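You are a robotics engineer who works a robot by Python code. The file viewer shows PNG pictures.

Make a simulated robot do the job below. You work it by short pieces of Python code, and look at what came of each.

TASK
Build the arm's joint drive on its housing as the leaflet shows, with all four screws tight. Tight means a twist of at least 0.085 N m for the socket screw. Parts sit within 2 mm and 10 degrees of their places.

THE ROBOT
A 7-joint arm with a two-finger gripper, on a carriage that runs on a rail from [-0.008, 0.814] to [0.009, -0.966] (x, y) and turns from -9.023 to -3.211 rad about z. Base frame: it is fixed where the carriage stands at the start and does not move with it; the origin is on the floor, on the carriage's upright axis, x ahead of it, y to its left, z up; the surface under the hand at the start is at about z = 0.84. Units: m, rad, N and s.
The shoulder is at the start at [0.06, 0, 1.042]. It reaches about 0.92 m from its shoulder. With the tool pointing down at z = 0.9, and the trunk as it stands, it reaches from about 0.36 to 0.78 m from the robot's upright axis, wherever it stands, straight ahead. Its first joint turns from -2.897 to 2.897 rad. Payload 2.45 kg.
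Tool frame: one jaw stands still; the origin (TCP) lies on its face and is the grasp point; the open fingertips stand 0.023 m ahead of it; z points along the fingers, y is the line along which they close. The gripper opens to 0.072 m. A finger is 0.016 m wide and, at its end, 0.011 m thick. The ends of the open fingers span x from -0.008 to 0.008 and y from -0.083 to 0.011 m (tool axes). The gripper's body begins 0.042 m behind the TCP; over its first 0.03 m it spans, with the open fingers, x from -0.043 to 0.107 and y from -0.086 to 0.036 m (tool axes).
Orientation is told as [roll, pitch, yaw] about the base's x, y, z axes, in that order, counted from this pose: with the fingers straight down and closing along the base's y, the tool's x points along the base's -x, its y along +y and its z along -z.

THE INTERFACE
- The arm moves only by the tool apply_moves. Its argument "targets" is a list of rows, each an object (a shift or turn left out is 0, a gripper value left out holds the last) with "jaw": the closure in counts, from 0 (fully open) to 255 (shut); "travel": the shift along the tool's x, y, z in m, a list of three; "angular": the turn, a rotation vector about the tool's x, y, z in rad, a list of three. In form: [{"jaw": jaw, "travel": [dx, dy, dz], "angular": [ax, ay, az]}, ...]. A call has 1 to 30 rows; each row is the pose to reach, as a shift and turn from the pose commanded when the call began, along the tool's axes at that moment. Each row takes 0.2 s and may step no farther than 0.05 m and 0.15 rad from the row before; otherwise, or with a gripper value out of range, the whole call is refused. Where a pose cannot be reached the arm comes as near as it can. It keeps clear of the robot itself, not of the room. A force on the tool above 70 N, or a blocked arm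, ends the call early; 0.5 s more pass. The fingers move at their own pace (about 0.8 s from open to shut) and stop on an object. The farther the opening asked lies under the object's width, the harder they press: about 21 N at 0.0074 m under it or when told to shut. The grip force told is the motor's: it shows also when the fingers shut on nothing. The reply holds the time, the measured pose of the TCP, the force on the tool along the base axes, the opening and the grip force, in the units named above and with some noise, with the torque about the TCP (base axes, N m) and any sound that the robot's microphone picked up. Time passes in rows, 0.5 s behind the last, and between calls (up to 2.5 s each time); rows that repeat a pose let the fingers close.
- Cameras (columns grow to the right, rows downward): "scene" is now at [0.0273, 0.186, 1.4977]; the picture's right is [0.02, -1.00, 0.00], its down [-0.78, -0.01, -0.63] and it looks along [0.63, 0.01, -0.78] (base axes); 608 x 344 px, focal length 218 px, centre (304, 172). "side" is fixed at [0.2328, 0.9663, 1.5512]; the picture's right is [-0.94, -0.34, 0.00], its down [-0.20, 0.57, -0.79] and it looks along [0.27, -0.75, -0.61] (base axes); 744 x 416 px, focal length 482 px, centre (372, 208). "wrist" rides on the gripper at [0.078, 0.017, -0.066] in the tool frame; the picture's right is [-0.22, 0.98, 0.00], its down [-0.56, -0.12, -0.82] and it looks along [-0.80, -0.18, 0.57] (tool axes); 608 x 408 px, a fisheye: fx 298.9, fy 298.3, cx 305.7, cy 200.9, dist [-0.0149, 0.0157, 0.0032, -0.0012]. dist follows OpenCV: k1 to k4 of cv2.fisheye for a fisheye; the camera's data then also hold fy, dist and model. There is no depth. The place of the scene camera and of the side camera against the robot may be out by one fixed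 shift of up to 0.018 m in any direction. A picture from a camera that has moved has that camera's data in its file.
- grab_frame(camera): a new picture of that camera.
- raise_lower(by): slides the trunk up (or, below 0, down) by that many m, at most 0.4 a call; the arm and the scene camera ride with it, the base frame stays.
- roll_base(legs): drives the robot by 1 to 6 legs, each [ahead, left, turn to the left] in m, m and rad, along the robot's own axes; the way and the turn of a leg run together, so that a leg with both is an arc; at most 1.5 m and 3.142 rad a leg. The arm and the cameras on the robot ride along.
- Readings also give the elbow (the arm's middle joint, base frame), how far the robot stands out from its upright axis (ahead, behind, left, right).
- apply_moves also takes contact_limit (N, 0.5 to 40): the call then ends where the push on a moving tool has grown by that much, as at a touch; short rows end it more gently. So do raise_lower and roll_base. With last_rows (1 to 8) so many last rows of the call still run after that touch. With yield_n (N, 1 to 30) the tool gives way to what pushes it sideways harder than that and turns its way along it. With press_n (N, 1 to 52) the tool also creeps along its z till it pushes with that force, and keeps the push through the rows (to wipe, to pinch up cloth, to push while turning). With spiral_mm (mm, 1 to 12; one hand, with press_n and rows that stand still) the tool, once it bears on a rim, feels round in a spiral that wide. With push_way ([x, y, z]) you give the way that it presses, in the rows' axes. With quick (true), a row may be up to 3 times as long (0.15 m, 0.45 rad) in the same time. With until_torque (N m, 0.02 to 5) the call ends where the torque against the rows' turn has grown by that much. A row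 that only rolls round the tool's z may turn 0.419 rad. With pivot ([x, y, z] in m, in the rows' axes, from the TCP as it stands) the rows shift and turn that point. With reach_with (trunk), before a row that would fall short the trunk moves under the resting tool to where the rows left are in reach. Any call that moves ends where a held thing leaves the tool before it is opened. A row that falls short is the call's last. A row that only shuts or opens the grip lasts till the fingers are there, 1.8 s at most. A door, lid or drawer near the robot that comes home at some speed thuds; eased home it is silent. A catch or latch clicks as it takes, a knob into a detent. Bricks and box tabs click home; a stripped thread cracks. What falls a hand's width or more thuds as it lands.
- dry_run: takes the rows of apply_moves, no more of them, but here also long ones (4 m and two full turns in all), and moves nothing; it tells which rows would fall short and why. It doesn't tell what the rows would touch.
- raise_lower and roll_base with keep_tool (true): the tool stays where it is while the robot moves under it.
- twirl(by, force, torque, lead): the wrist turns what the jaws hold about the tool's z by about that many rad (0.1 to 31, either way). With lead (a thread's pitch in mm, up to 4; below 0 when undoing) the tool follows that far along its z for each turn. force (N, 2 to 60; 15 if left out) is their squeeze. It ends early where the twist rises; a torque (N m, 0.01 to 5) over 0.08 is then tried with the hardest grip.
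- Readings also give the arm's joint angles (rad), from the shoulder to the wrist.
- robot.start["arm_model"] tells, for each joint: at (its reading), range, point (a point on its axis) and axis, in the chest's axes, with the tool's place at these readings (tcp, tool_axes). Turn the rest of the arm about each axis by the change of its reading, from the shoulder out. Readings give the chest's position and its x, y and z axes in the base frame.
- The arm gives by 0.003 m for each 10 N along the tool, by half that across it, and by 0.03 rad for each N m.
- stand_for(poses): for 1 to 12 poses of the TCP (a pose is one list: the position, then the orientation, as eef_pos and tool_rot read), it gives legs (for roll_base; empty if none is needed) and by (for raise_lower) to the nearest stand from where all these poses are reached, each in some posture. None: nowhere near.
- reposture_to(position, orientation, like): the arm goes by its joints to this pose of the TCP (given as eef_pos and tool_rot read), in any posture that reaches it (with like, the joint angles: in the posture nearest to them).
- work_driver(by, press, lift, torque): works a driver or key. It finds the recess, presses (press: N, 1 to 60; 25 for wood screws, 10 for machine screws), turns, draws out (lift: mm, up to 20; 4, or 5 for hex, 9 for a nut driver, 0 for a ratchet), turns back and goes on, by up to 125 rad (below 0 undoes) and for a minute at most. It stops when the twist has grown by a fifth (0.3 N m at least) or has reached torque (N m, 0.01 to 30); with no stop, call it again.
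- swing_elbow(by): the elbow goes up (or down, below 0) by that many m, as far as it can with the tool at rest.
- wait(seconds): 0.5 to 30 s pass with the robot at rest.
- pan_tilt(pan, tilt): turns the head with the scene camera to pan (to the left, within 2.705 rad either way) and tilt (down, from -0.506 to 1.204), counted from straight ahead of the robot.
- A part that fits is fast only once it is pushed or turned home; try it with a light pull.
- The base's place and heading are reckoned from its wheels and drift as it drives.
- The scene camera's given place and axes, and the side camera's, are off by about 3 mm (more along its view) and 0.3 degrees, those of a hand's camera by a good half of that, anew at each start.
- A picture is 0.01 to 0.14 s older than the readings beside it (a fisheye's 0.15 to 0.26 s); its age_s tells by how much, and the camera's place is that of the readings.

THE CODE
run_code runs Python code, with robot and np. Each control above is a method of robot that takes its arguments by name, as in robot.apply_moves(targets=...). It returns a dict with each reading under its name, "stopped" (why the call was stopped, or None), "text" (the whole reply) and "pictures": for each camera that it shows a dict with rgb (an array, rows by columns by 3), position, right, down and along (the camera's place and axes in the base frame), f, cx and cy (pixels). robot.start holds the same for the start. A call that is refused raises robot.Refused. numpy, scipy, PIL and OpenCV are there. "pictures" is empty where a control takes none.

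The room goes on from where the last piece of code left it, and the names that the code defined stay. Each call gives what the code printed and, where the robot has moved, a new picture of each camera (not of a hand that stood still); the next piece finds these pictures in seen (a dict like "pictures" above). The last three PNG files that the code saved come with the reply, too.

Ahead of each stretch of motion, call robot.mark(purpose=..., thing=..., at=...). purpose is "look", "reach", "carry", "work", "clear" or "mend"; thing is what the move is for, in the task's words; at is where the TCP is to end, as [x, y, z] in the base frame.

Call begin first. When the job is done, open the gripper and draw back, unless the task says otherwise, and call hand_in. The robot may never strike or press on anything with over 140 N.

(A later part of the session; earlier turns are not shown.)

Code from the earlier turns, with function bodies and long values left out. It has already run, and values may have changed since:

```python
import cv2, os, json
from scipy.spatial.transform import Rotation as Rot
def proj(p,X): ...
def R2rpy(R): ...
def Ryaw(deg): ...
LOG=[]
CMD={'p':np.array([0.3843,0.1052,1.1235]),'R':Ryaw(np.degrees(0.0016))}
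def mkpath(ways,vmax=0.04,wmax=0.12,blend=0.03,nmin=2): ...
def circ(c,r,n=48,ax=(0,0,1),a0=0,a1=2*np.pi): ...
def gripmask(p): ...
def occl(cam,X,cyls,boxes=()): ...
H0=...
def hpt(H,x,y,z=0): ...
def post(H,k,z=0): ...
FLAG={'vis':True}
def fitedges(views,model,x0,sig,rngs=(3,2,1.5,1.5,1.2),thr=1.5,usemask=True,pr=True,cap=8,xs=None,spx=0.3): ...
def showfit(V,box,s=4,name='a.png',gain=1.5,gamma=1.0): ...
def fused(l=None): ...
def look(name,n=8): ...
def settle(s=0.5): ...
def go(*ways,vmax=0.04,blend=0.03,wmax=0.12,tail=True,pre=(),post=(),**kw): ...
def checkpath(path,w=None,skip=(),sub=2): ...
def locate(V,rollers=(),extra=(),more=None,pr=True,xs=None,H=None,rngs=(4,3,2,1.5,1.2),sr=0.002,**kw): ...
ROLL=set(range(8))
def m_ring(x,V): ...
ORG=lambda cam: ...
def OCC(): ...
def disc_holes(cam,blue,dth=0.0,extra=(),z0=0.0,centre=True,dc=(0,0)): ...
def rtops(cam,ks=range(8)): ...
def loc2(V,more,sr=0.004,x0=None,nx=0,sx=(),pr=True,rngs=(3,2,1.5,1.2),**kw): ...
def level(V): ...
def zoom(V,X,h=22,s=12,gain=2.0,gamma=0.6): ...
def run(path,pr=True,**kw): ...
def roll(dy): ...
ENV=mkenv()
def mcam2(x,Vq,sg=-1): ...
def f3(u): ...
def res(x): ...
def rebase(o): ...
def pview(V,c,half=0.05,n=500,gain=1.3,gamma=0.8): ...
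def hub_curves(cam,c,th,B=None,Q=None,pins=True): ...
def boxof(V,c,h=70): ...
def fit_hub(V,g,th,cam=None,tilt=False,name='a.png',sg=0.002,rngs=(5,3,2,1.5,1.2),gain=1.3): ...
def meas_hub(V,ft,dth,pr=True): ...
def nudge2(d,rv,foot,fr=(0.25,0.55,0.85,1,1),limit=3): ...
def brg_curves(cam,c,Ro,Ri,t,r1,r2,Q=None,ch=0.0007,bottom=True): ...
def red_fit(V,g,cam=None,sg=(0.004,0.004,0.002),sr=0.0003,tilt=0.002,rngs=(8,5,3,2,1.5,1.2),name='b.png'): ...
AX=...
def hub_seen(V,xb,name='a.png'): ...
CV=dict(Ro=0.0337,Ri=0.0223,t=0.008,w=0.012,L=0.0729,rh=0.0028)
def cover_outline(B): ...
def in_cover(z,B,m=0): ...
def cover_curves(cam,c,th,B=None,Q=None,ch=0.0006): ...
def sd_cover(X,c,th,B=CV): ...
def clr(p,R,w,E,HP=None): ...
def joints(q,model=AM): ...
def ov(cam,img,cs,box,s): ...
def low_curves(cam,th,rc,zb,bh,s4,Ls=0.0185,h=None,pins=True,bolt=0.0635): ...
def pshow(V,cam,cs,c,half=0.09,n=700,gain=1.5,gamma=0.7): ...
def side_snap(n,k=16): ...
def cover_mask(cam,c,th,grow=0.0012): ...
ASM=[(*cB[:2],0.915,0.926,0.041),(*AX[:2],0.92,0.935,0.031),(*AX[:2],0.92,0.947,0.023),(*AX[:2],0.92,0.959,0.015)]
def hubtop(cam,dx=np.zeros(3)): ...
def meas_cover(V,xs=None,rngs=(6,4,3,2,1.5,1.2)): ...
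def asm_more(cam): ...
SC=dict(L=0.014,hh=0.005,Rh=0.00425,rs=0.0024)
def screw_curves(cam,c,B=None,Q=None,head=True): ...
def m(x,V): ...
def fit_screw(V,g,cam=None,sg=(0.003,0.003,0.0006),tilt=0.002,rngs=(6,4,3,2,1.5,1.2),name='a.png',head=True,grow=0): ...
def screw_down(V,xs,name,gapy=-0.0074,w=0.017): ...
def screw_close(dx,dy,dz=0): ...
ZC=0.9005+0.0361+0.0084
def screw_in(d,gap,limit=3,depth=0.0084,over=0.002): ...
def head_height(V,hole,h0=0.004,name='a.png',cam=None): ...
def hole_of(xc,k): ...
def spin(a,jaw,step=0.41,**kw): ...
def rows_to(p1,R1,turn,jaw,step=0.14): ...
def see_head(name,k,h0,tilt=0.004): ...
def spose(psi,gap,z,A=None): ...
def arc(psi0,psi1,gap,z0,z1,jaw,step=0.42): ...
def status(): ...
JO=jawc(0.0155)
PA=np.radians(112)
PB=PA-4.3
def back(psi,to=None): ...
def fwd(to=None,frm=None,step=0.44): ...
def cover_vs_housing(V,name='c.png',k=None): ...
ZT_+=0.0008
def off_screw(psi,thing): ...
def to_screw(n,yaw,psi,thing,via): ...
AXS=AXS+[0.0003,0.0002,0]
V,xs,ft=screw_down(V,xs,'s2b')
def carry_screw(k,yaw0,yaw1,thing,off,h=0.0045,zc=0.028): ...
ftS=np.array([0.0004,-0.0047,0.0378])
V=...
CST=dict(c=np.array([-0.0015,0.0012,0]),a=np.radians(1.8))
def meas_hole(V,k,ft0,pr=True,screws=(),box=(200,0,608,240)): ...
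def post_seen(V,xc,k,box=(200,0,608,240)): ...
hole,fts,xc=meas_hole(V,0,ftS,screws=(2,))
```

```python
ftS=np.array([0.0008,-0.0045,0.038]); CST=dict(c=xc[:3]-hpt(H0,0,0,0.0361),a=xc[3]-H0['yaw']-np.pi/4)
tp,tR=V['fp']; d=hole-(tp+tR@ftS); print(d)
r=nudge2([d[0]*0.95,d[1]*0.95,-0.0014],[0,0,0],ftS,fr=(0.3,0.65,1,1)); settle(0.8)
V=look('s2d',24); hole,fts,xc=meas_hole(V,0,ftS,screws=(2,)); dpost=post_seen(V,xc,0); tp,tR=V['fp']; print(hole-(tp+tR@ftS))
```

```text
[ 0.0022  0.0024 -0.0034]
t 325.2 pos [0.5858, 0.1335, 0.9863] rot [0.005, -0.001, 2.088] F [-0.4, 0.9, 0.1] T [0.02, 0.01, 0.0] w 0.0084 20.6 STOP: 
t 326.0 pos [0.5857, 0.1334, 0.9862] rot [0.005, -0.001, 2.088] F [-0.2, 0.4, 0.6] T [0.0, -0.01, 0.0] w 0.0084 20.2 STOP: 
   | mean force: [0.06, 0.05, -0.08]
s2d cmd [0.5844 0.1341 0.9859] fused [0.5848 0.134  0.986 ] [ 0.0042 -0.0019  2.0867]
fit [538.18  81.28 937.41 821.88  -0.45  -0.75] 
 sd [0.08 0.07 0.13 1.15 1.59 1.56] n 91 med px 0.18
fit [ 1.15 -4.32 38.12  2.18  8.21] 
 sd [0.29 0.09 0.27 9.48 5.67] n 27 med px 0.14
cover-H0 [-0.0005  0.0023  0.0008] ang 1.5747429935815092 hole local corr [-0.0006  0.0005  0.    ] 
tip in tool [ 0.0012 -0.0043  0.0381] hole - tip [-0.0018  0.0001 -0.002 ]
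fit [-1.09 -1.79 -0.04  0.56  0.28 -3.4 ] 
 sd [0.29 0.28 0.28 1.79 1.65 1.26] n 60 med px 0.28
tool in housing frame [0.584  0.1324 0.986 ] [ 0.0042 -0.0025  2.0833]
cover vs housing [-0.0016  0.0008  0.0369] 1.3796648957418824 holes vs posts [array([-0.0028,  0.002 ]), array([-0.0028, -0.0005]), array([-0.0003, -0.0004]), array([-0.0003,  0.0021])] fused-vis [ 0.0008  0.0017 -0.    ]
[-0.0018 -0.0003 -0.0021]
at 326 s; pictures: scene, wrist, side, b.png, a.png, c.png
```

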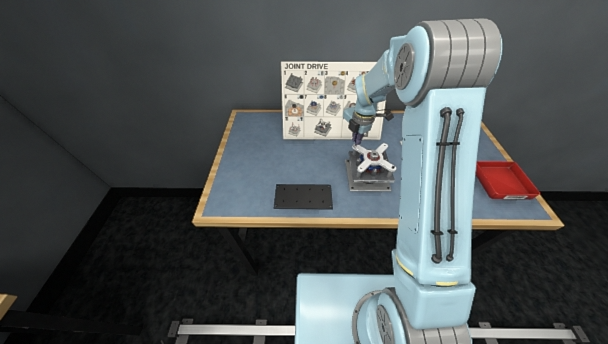

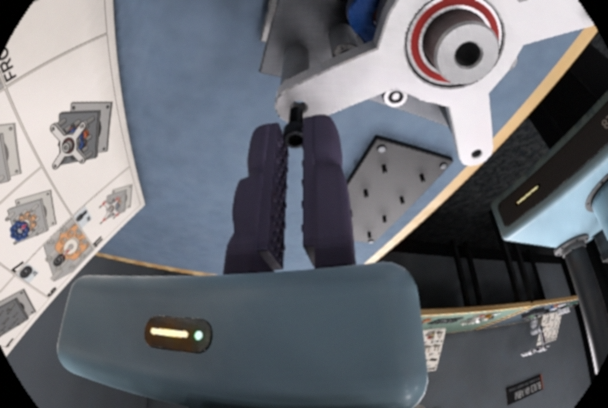

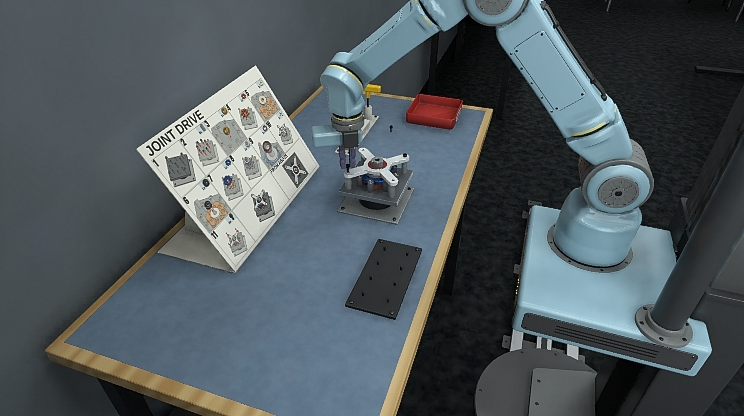

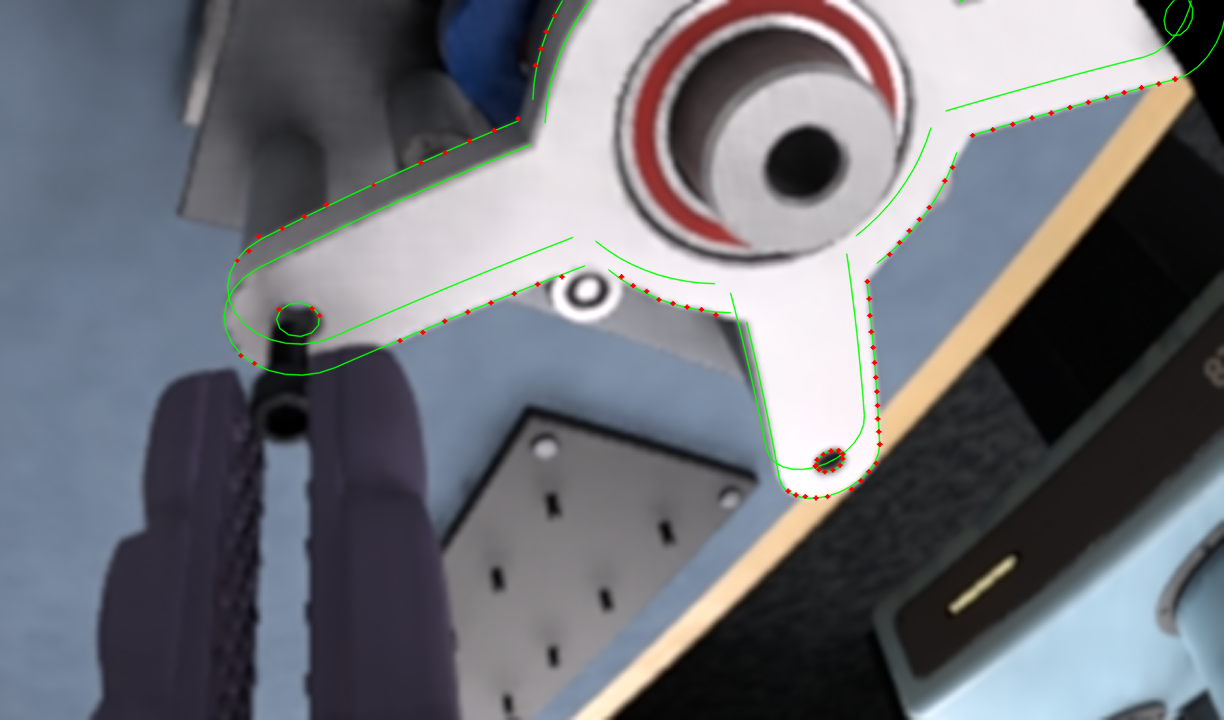

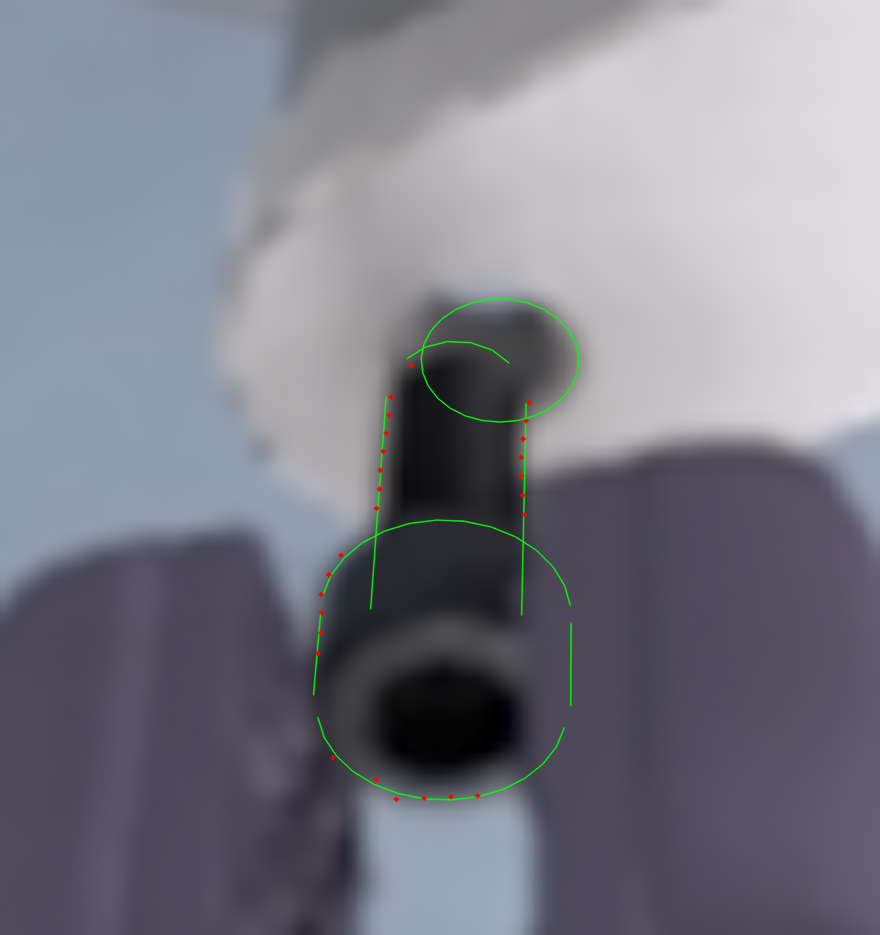

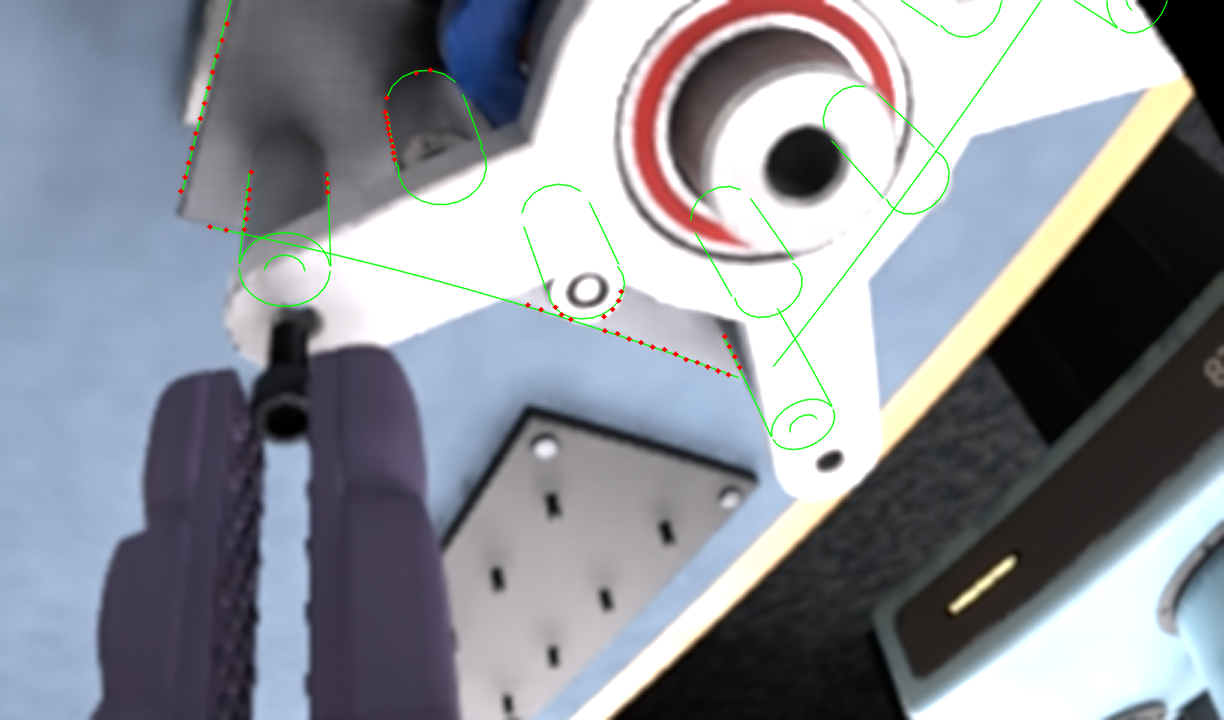

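```python
import inspect
V=look('s2e',16)
hole,ftS2,xc=meas_hole(V,0,ftS,screws=(2,))
print(ftS2, CST, dpost, AXS, ZT_, PA, PB, JO, ZC)
print(LOG[-1])
```

```text
s2e cmd [0.5844 0.1341 0.9859] fused [0.5848 0.134  0.986 ] [ 0.0042 -0.0019  2.0867]
fit [538.2   81.27 937.43 821.8   -0.48  -0.8 ] 
 sd [0.08 0.07 0.13 1.14 1.58 1.55] n 90 med px 0.18
fit [ 1.15 -4.32 38.12  2.14  8.24] 
 sd [0.29 0.09 0.27 9.49 5.69] n 27 med px 0.16
cover-H0 [-0.0005  0.0023  0.0008] ang 1.569826932392317 hole local corr [-0.0006  0.0005  0.    ] 
tip in tool [ 0.0011 -0.0043  0.0381] hole - tip [-0.0018  0.     -0.002 ]
[ 0.0011 -0.0043  0.0381] {'c': array([-0.0001,  0.0029,  0.0008]), 'a': np.float64(0.0272478793323655)} [ 0.0028 -0.002  -0.    ] [0.4882 0.0268 0.9499] 0.9711639028561947 1.9547687622336491 -2.3452312377663507 200 0.945
{'stopped': None, 'text': 'time_s: 326.0\neef_pos: [0.5857, 0.1334, 0.9862]\ntool_rot: [0.005, -0.001, 2.088]\nft_force: [-0.2, 0.4, 0.6]\nmean force: [0.06, 0.05, -0.08]\nft_torque: [0.0, -0.01, 0.0]\nwidth: 0.0084\nfinger_force: 20.2\njoint angles: [-0.08, 0.604, -0.065, 1.7, -0.213, 0.986, -2.354]\nelbow: [0.3208, 0.1305, 1.357]\ntrunk travel left (down, up): [-0.526, 0.064]\nrobot x, y, heading: [0.0021, 0.1136, 0.003]\nstands out: [0.666, 0.228, 0.911, 1.29]\nchest position: [-0.0008, 0.1136, 1.0427]\nchest axes: [[1.0, 0.0025, 0.0], [-0.0025, 1.0, 0.0], [0.0, 0.0, 1.0]]\nhead pan, tilt: [0.016, 0.892]', 'time_s': 326.0, 'eef_pos': [0.5857, 0.1334, 0.9862], 'tool_rot': [0.005, -0.001, 2.088], 'ft_force': [-0.2, 0.4, 0.6], 'mean force': [0.06, 0.05, -0.08], 'ft_torque': [0.0, -0.01, 0.0], 'width': 0.0084, 'finger_force': 20.2, 'joint angles': [-0.08, 0.604, -0.065, 1.7, -0.213, 0.986, -2.354], 'elbow': [0.3208, 0.1305, 1.357], 'trunk travel left (down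, up)': [-0.526, 0.064], 'robot x, y, heading': [0.0021, 0.1136, 0.003], 'stands out': [0.666, 0.228, 0.911, 1.29], 'chest position': [-0.0008, 0.1136, 1.0427], 'chest axes': [[1.0, 0.0025, 0.0], [-0.0025, 1.0, 0.0], [0.0, 0.0, 1.0]], 'head pan, tilt': [0.016, 0.892], 'cmd': (array([0.5844, 0.1341, 0.9859]), array([[ 0.5  , -0.866,  0.   ],
       [-0.866, -0.5  ,  0.   ],
       [ 0.   ,  0.   , -1.   ]])), 'cam': (array([0.5841, 0.1337, 0.9863]), array([[ 0.4939, -0.8695, -0.0037],
       [-0.8695, -0.4939,  0.0002],
       [-0.002 ,  0.0031, -1.    ]]))}
at 326 s; pictures: b.png, a.png
```

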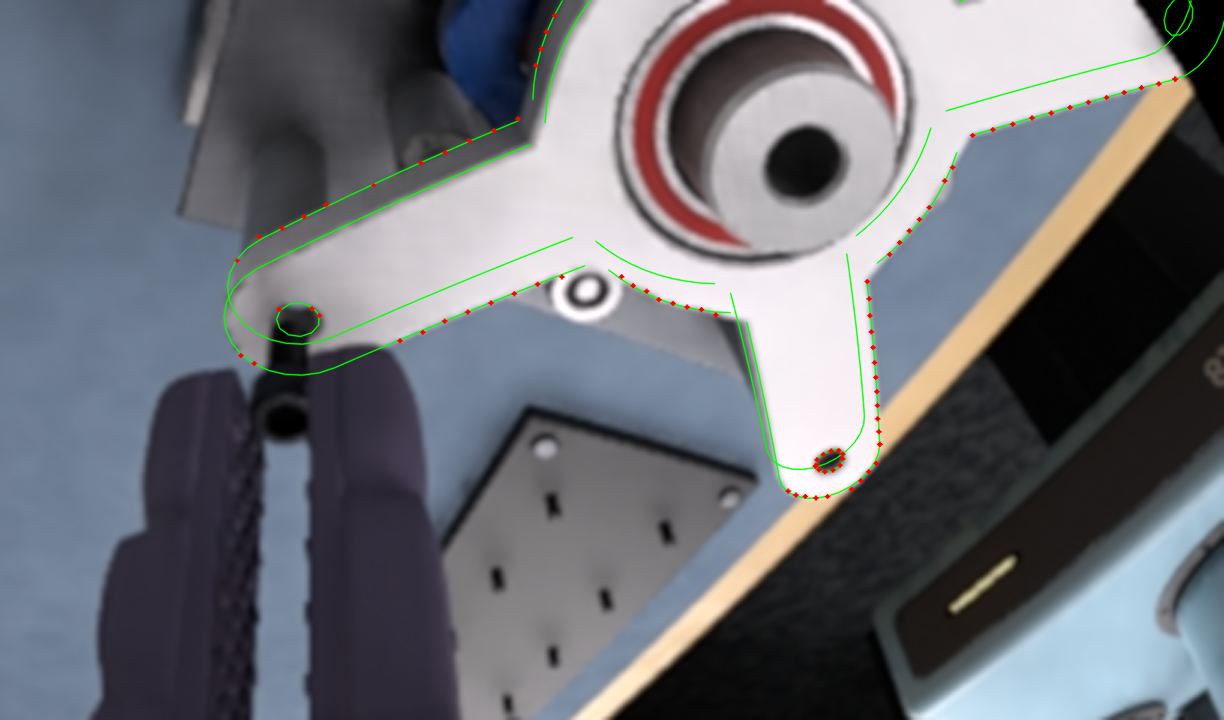

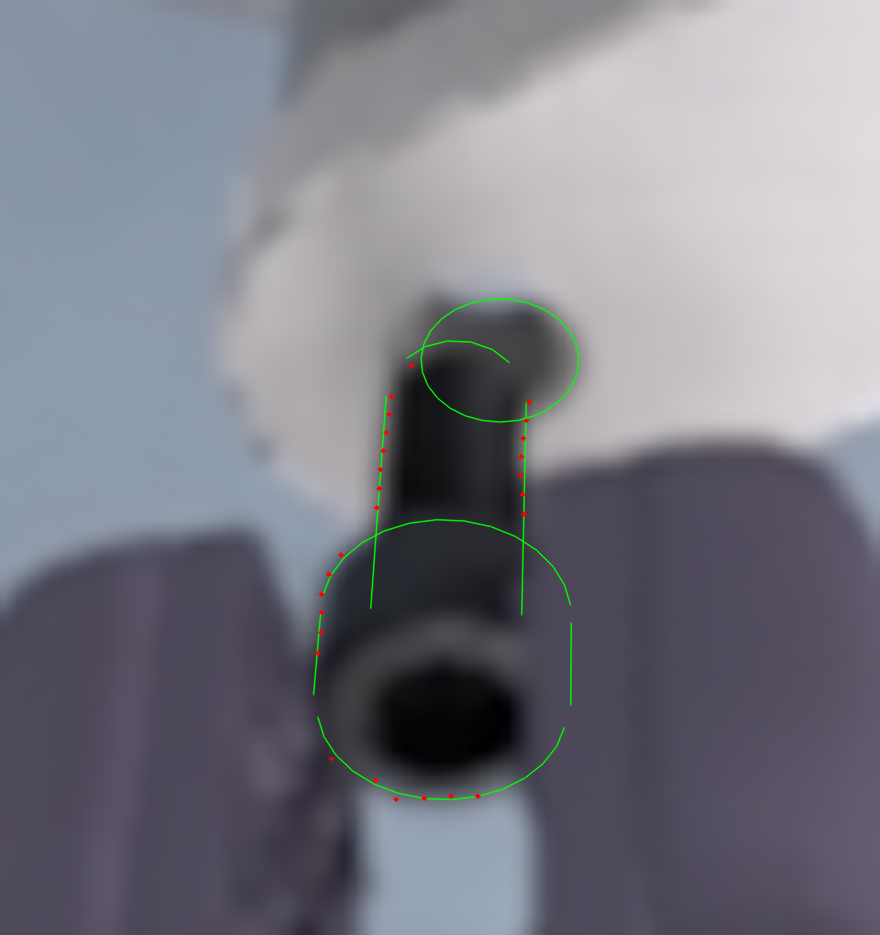

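```python
robot.mark(purpose='carry',thing='second screw',at=list(CMD['p']+[0.002,-0.0025,-0.0105]))
p0=CMD['p'].copy(); R=CMD['R']; d=np.array([-0.0011,-0.0003,0]); z0=fused()[2]; e0=np.array(LOG[-1]['eef_pos'])
zs=[0.0002,0.0008,0.002,0.0035,0.0055,0.0075]
r=run([(p0+d*(0.8 if i==0 else 1)-[0,0,z],R,255) for i,z in enumerate(zs)],contact_limit=3)
print('went',round(1000*(z0-fused()[2]),1),np.array(LOG[-1]['eef_pos'])-e0)
```

```text
t 327.6 pos [0.5851, 0.1335, 0.9777] rot [0.005, -0.003, 2.088] F [0.4, 0.2, -1.1] T [-0.03, 0.0, -0.02] w 0.0084 20.9 STOP: 
went 8.6 [-0.0006  0.0001 -0.0085]
at 328 s; pictures: scene, wrist, side
```

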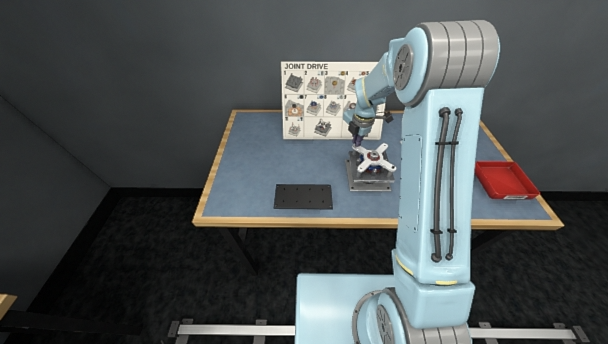

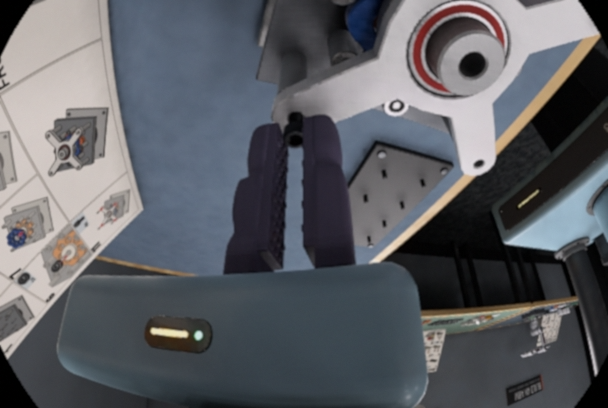

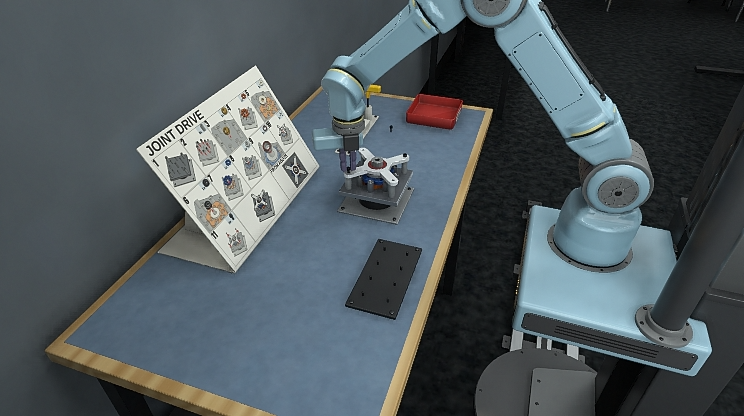

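```python
robot.mark(purpose='mend',thing='cover, drawn back over the posts with the second screw',at=list(CMD['p']+[0.003,-0.0022,0]))
p0=CMD['p'].copy(); e0=np.array(LOG[-1]['eef_pos']); d=np.array([0.0029,-0.0023,0.0002])
r=run([(p0+d*f,R,255) for f in (0.25,0.5,0.75,1,1)],contact_limit=6); settle(0.8)
print(np.array(LOG[-1]['eef_pos'])-e0, LOG[-1]['mean force'])
V=look('s2f',16)
CST['c']=np.array([0.0008,0.0015,0.0008]); CST['a']=0.005
hole,ftS2,xc=meas_hole(V,0,ftS+[0,0,0],screws=(2,))
dp=post_seen(V,xc,0); print('post - hole',dp)
```

```text
t 328.9 pos [0.5892, 0.1302, 0.9769] rot [0.006, 0.0, 2.09] F [0.1, 0.0, -1.1] T [0.0, -0.05, -0.01] w 0.0084 20.7 STOP: 
t 329.7 pos [0.5891, 0.1302, 0.977] rot [0.006, 0.0, 2.09] F [0.3, -0.6, 0.6] T [-0.01, -0.03, 0.02] w 0.0084 20.9 STOP: 
   | mean force: [0.07, 0.03, -0.16]
[ 0.004  -0.0033 -0.0007] [0.07, 0.03, -0.16]
s2f cmd [0.5862 0.1315 0.9786] fused [0.5872 0.1312 0.9779] [ 0.0053 -0.0017  2.0886]
fit [539.84  81.18 937.42 804.79  -1.76   3.05] 
 sd [0.09 0.07 0.15 1.07 1.49 1.68] n 96 med px 0.23
fit [ 1.36 -4.33 38.02  0.69  3.22] 
 sd [0.29 0.1  0.27 9.64 6.6 ] n 19 med px 0.11
cover-H0 [0.0011 0.0022 0.0008] ang 0.5954014125990525 hole local corr [0. 0. 0.] 
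tip in tool [ 0.0014 -0.0043  0.038 ] hole - tip [-0.001   0.0016  0.0057]
fit [-2.01 -2.35 -0.6   1.15 -0.15 -5.01] 
 sd [0.23 0.19 0.38 1.69 1.54 1.14] n 46 med px 0.19
tool in housing frame [0.5856 0.1291 0.9774] [ 0.0046 -0.0026  2.0836]
cover vs housing [-0.0007  0.0003  0.0363] 0.30816267347498183 holes vs posts [array([-0.001 ,  0.0006]), array([-0.001 ,  0.0001]), array([-0.0004,  0.    ]), array([-0.0004,  0.0006])] fused-vis [0.0016 0.0022 0.0005]
post - hole [ 0.001  -0.0006 -0.    ]
at 330 s; pictures: scene, wrist, side, b.png, a.png, c.png
```

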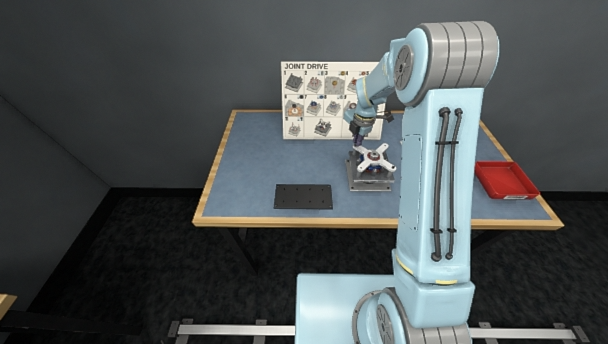

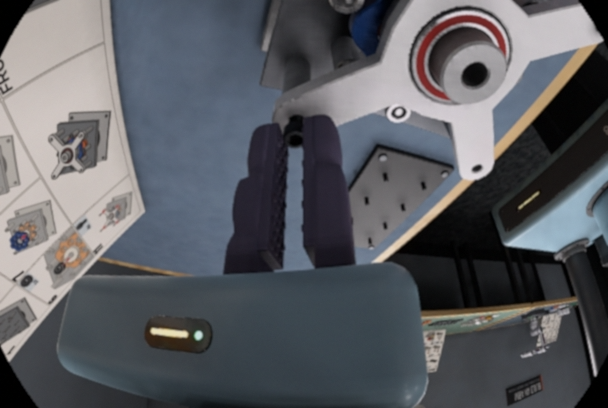

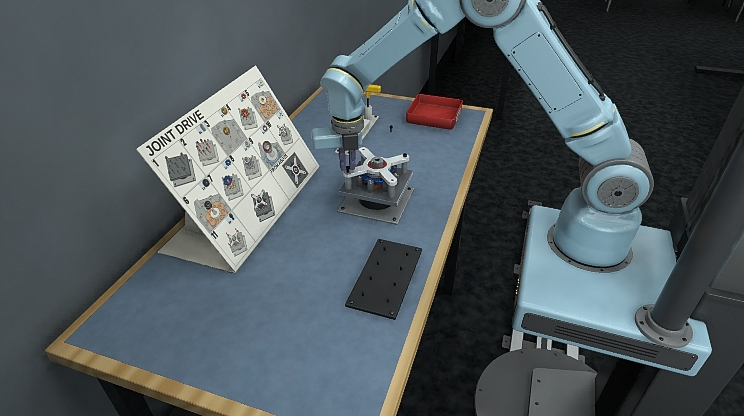

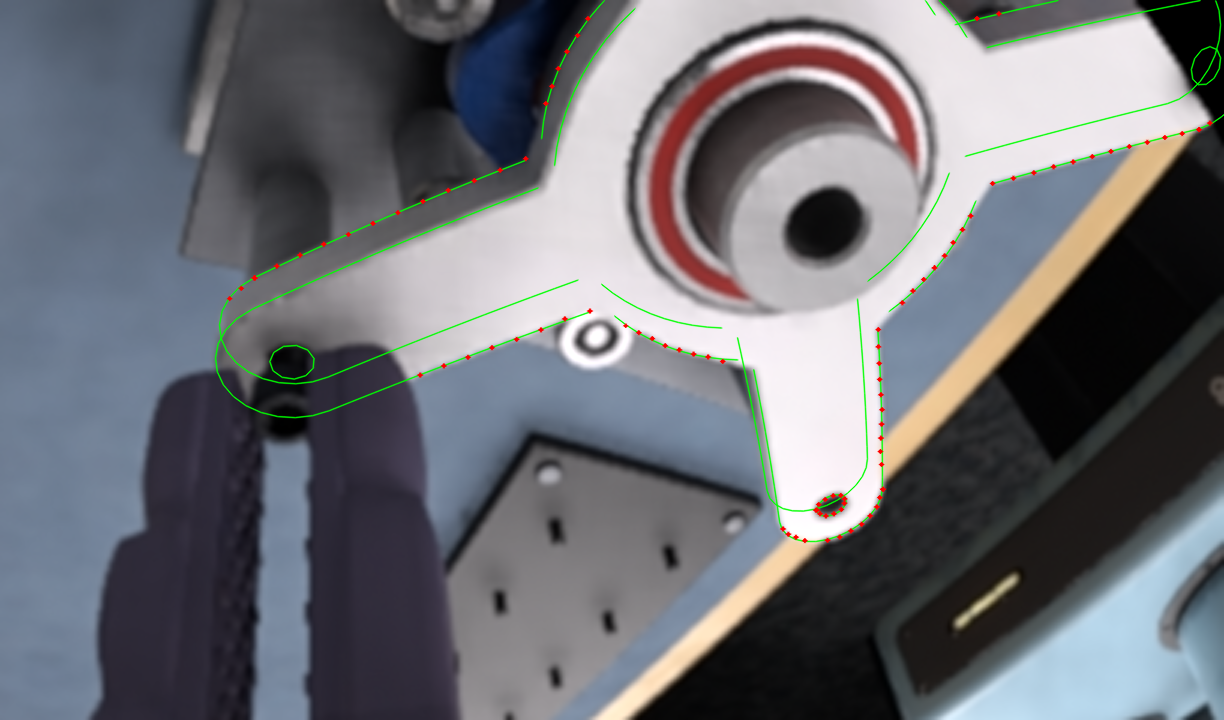

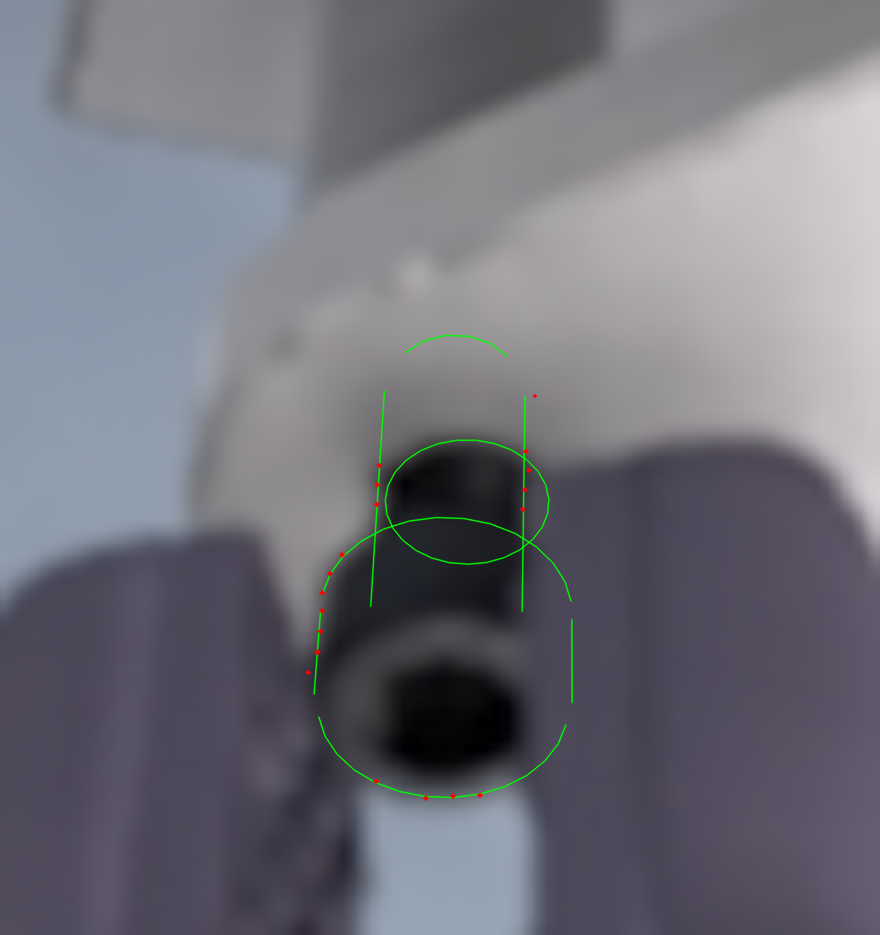

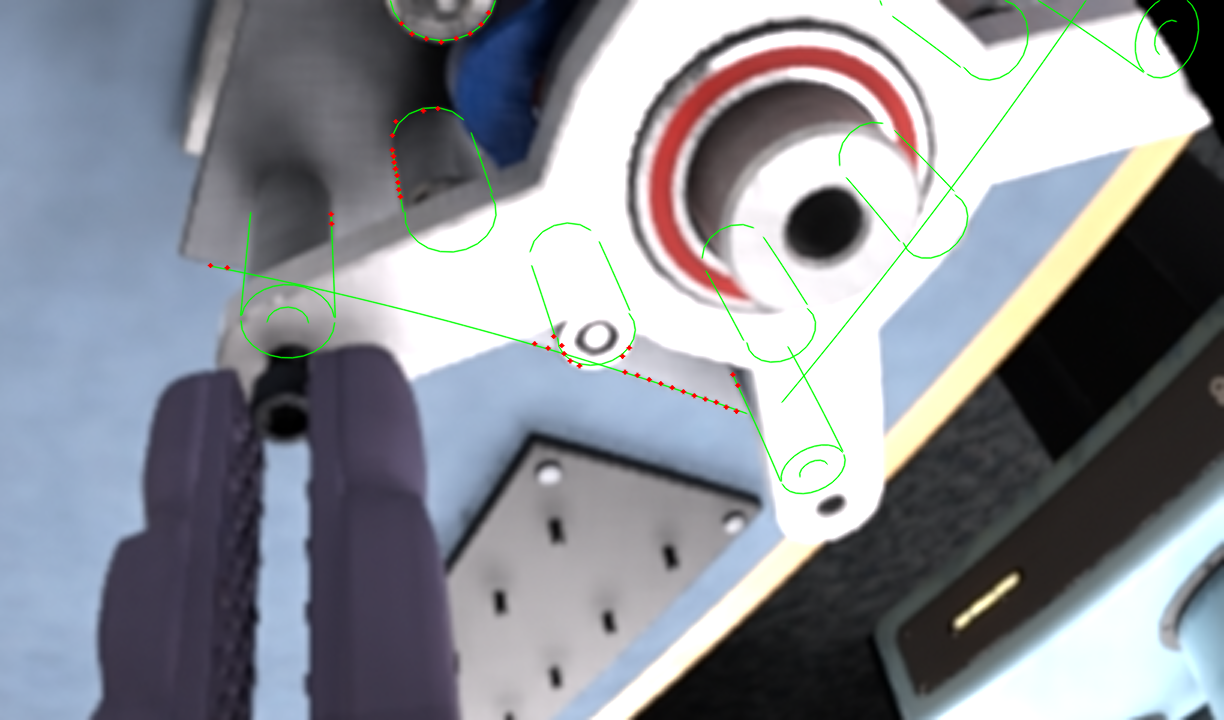

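```python
robot.mark(purpose='carry',thing='second screw',at=list(CMD['p']+[0.0003,0.0002,-0.004]))
p0=CMD['p'].copy(); R=CMD['R']; d=np.array([0.0003,0.0002,0]); z0=fused()[2]; e0=np.array(LOG[-1]['eef_pos'])
zs=[0.001,0.002,0.003,0.004,0.005]
r=run([(p0+d-[0,0,z],R,255) for i,z in enumerate(zs)],contact_limit=3)
print('went',round(1000*(z0-fused()[2]),1),np.array(LOG[-1]['eef_pos'])-e0, CMD['p'], fused())
for l in LOG[-60:]:
    print(l['time_s'],l['eef_pos'],l['tool_rot'],l['ft_force'],l['width'],(l['stopped'] or '')[:80]) if 0.97<l['eef_pos'][2]<0.98 else None
```

```text
t 331.2 pos [0.5881, 0.1299, 0.9737] rot [0.005, 0.0, 2.086] F [-0.1, -2.8, 0.1] T [-0.06, 0.0, -0.04] w 0.0084 20.4 STOP: stopped in row 5: the force on the tool changed by as much as was asked; the commanded pose now lies on the row's line, as far along as the tool got
went 2.3 [-0.001  -0.0003 -0.0033] [0.5865 0.1317 0.9752] [0.5874 0.1304 0.9753]
218.9 [0.5426, 0.1113, 0.9746] [0.003, 0.001, 0.017] [0.0, -0.4, -1.2] 0.0636 
219.4 [0.5428, 0.1113, 0.9746] [0.003, 0.001, 0.017] [1.0, -0.5, -1.6] 0.0636 
220.5 [0.5398, 0.1101, 0.9711] [-0.004, -0.001, 0.016] [0.2, -0.3, -2.1] 0.0636 
221.0 [0.5398, 0.1101, 0.9712] [-0.004, 0.001, 0.016] [0.1, 0.3, -1.1] 0.0636 
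239.6 [0.4899, 0.0311, 0.9728] [0.001, 0.004, 0.01] [0.9, 0.4, -0.5] 0.0086 stopped in row 8: the force on the tool changed by as much as was asked; the com
267.4 [0.4842, 0.0289, 0.9729] [0.023, -0.001, 0.874] [2.2, -1.8, 0.1] 0.0088 the arm has no room for the strokes
276.2 [0.4799, 0.0266, 0.9713] [0.006, 0.0, 1.53] [0.1, -0.1, -0.5] 0.0162 
276.9 [0.4852, 0.0281, 0.9703] [0.006, 0.0, 1.529] [3.3, -0.4, -0.6] 0.0089 
279.4 [0.4914, 0.0233, 0.9704] [0.002, 0.0, -2.267] [3.5, -2.5, 1.1] 0.0085 
280.5 [0.4915, 0.0232, 0.9704] [-0.002, 0.0, -2.264] [-0.7, -0.4, -0.4] 0.0085 stopped in row 3: the force on the tool changed by as much as was asked; the com
298.6 [0.4917, 0.0235, 0.9707] [-0.003, 0.001, -2.353] [-1.2, -0.5, 0.4] 0.0085 
305.3 [0.4926, 0.0246, 0.9714] [0.0, 0.002, -2.353] [1.8, 1.4, 2.1] 0.0081 
306.3 [0.4929, 0.0204, 0.9718] [-0.004, -0.003, -2.347] [-0.1, -0.1, -0.1] 0.0158 
307.0 [0.4909, 0.0238, 0.9708] [-0.004, -0.004, -2.347] [-3.0, -1.3, 1.5] 0.0087 
308.1 [0.4927, 0.0246, 0.9709] [-0.007, 0.002, -2.207] [-3.2, 3.4, 0.2] 0.0087 
309.3 [0.4917, 0.0281, 0.9708] [-0.004, -0.003, -1.147] [-0.9, -1.4, 0.5] 0.0087 
310.2 [0.4966, 0.0291, 0.9711] [-0.004, -0.003, -1.149] [0.4, 0.2, -0.4] 0.0153 
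327.6 [0.5851, 0.1335, 0.9777] [0.005, -0.003, 2.088] [0.4, 0.2, -1.1] 0.0084 
328.9 [0.5892, 0.1302, 0.9769] [0.006, 0.0, 2.09] [0.1, 0.0, -1.1] 0.0084 
329.7 [0.5891, 0.1302, 0.977] [0.006, 0.0, 2.09] [0.3, -0.6, 0.6] 0.0084 
331.2 [0.5881, 0.1299, 0.9737] [0.005, 0.0, 2.086] [-0.1, -2.8, 0.1] 0.0084 stopped in row 5: the force on the tool changed by as much as was asked; the com
at 331 s; pictures: scene, wrist, side
```

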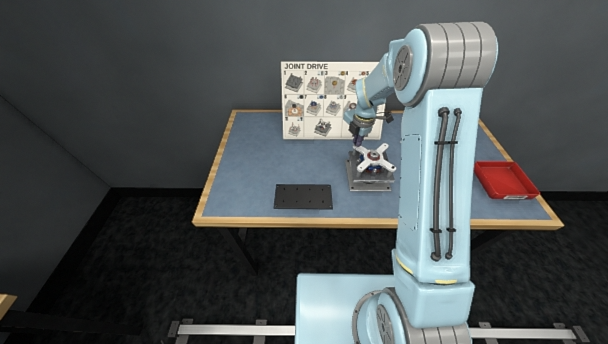

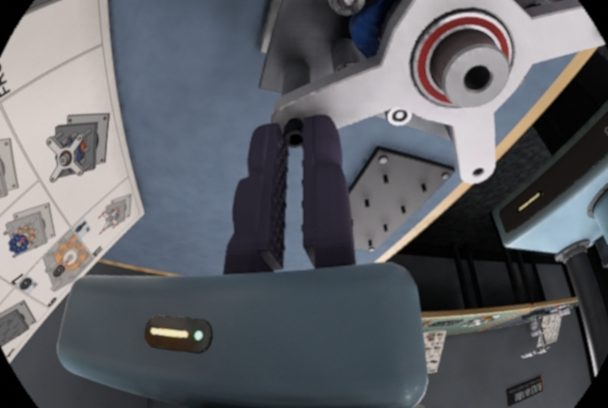

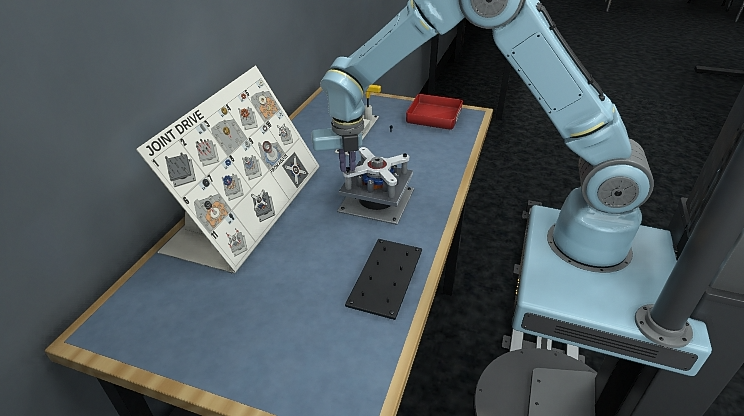

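```python
settle(0.6); print(LOG[-1]['mean force']); status()
V=look('s2g',16)
hole,ftS2,xc=meas_hole(V,0,ftS+[0,0,0],screws=(2,))
dp=post_seen(V,xc,0); print('post - hole',dp)
print('axis by cmd',CMD['p']+CMD['R']@np.array([0.0004,-0.0043,0.038]),'post',post(H0,0), 'post2',post(H0,2),'AXS',AXS)
```

```text
t 331.8 pos [0.5881, 0.1299, 0.9737] rot [0.005, 0.0, 2.086] F [0.2, -3.6, -0.2] T [-0.08, -0.01, 0.0] w 0.0084 21.3 STOP: 
   | mean force: [0.15, -2.87, -0.17]
[0.15, -2.87, -0.17]
q [-0.073, 0.621, -0.063, 1.703, -0.209, 0.96, -2.349] elbow [0.3234, 0.131, 1.3521] eef-cmd [ 0.0016 -0.0018 -0.0015]
s2g cmd [0.5865 0.1317 0.9752] fused [0.5874 0.1304 0.9753] [ 0.005  -0.0003  2.0856]
fit [540.26  80.43 937.09 799.64   0.69   3.64] 
 sd [0.09 0.06 0.13 1.02 1.48 1.5 ] n 92 med px 0.19
fit [ 1.45 -4.53 38.04  1.3   1.02] 
 sd [0.3  0.14 0.28 9.68 8.03] n 16 med px 0.3
cover-H0 [0.0016 0.0014 0.0005] ang 0.3001383970695528 hole local corr [0. 0. 0.] 
tip in tool [ 0.0014 -0.0045  0.038 ] hole - tip [-0.0008  0.0014  0.0081]
fit [-2.   -1.8   0.43 -0.02  0.39 -2.03] 
 sd [0.28 0.2  0.42 1.75 1.63 1.37] n 45 med px 0.26
tool in housing frame [0.5856 0.1287 0.9757] [ 0.0053 -0.0005  2.0836]
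cover vs housing [-0.0004 -0.0002  0.037 ] 0.18405639749403235 holes vs posts [array([-0.0006, -0.0001]), array([-0.0006, -0.0004]), array([-0.0002, -0.0004]), array([-0.0002, -0.0001])] fused-vis [ 0.0019  0.0018 -0.0004]
post - hole [ 0.0006  0.0001 -0.    ]
axis by cmd [0.5904 0.1335 0.9372] post [0.5898 0.131  0.9005] post2 [0.4876 0.027  0.9005] AXS [0.4882 0.0268 0.9499]
at 332 s; pictures: scene, wrist, side, b.png, a.png, c.png
```

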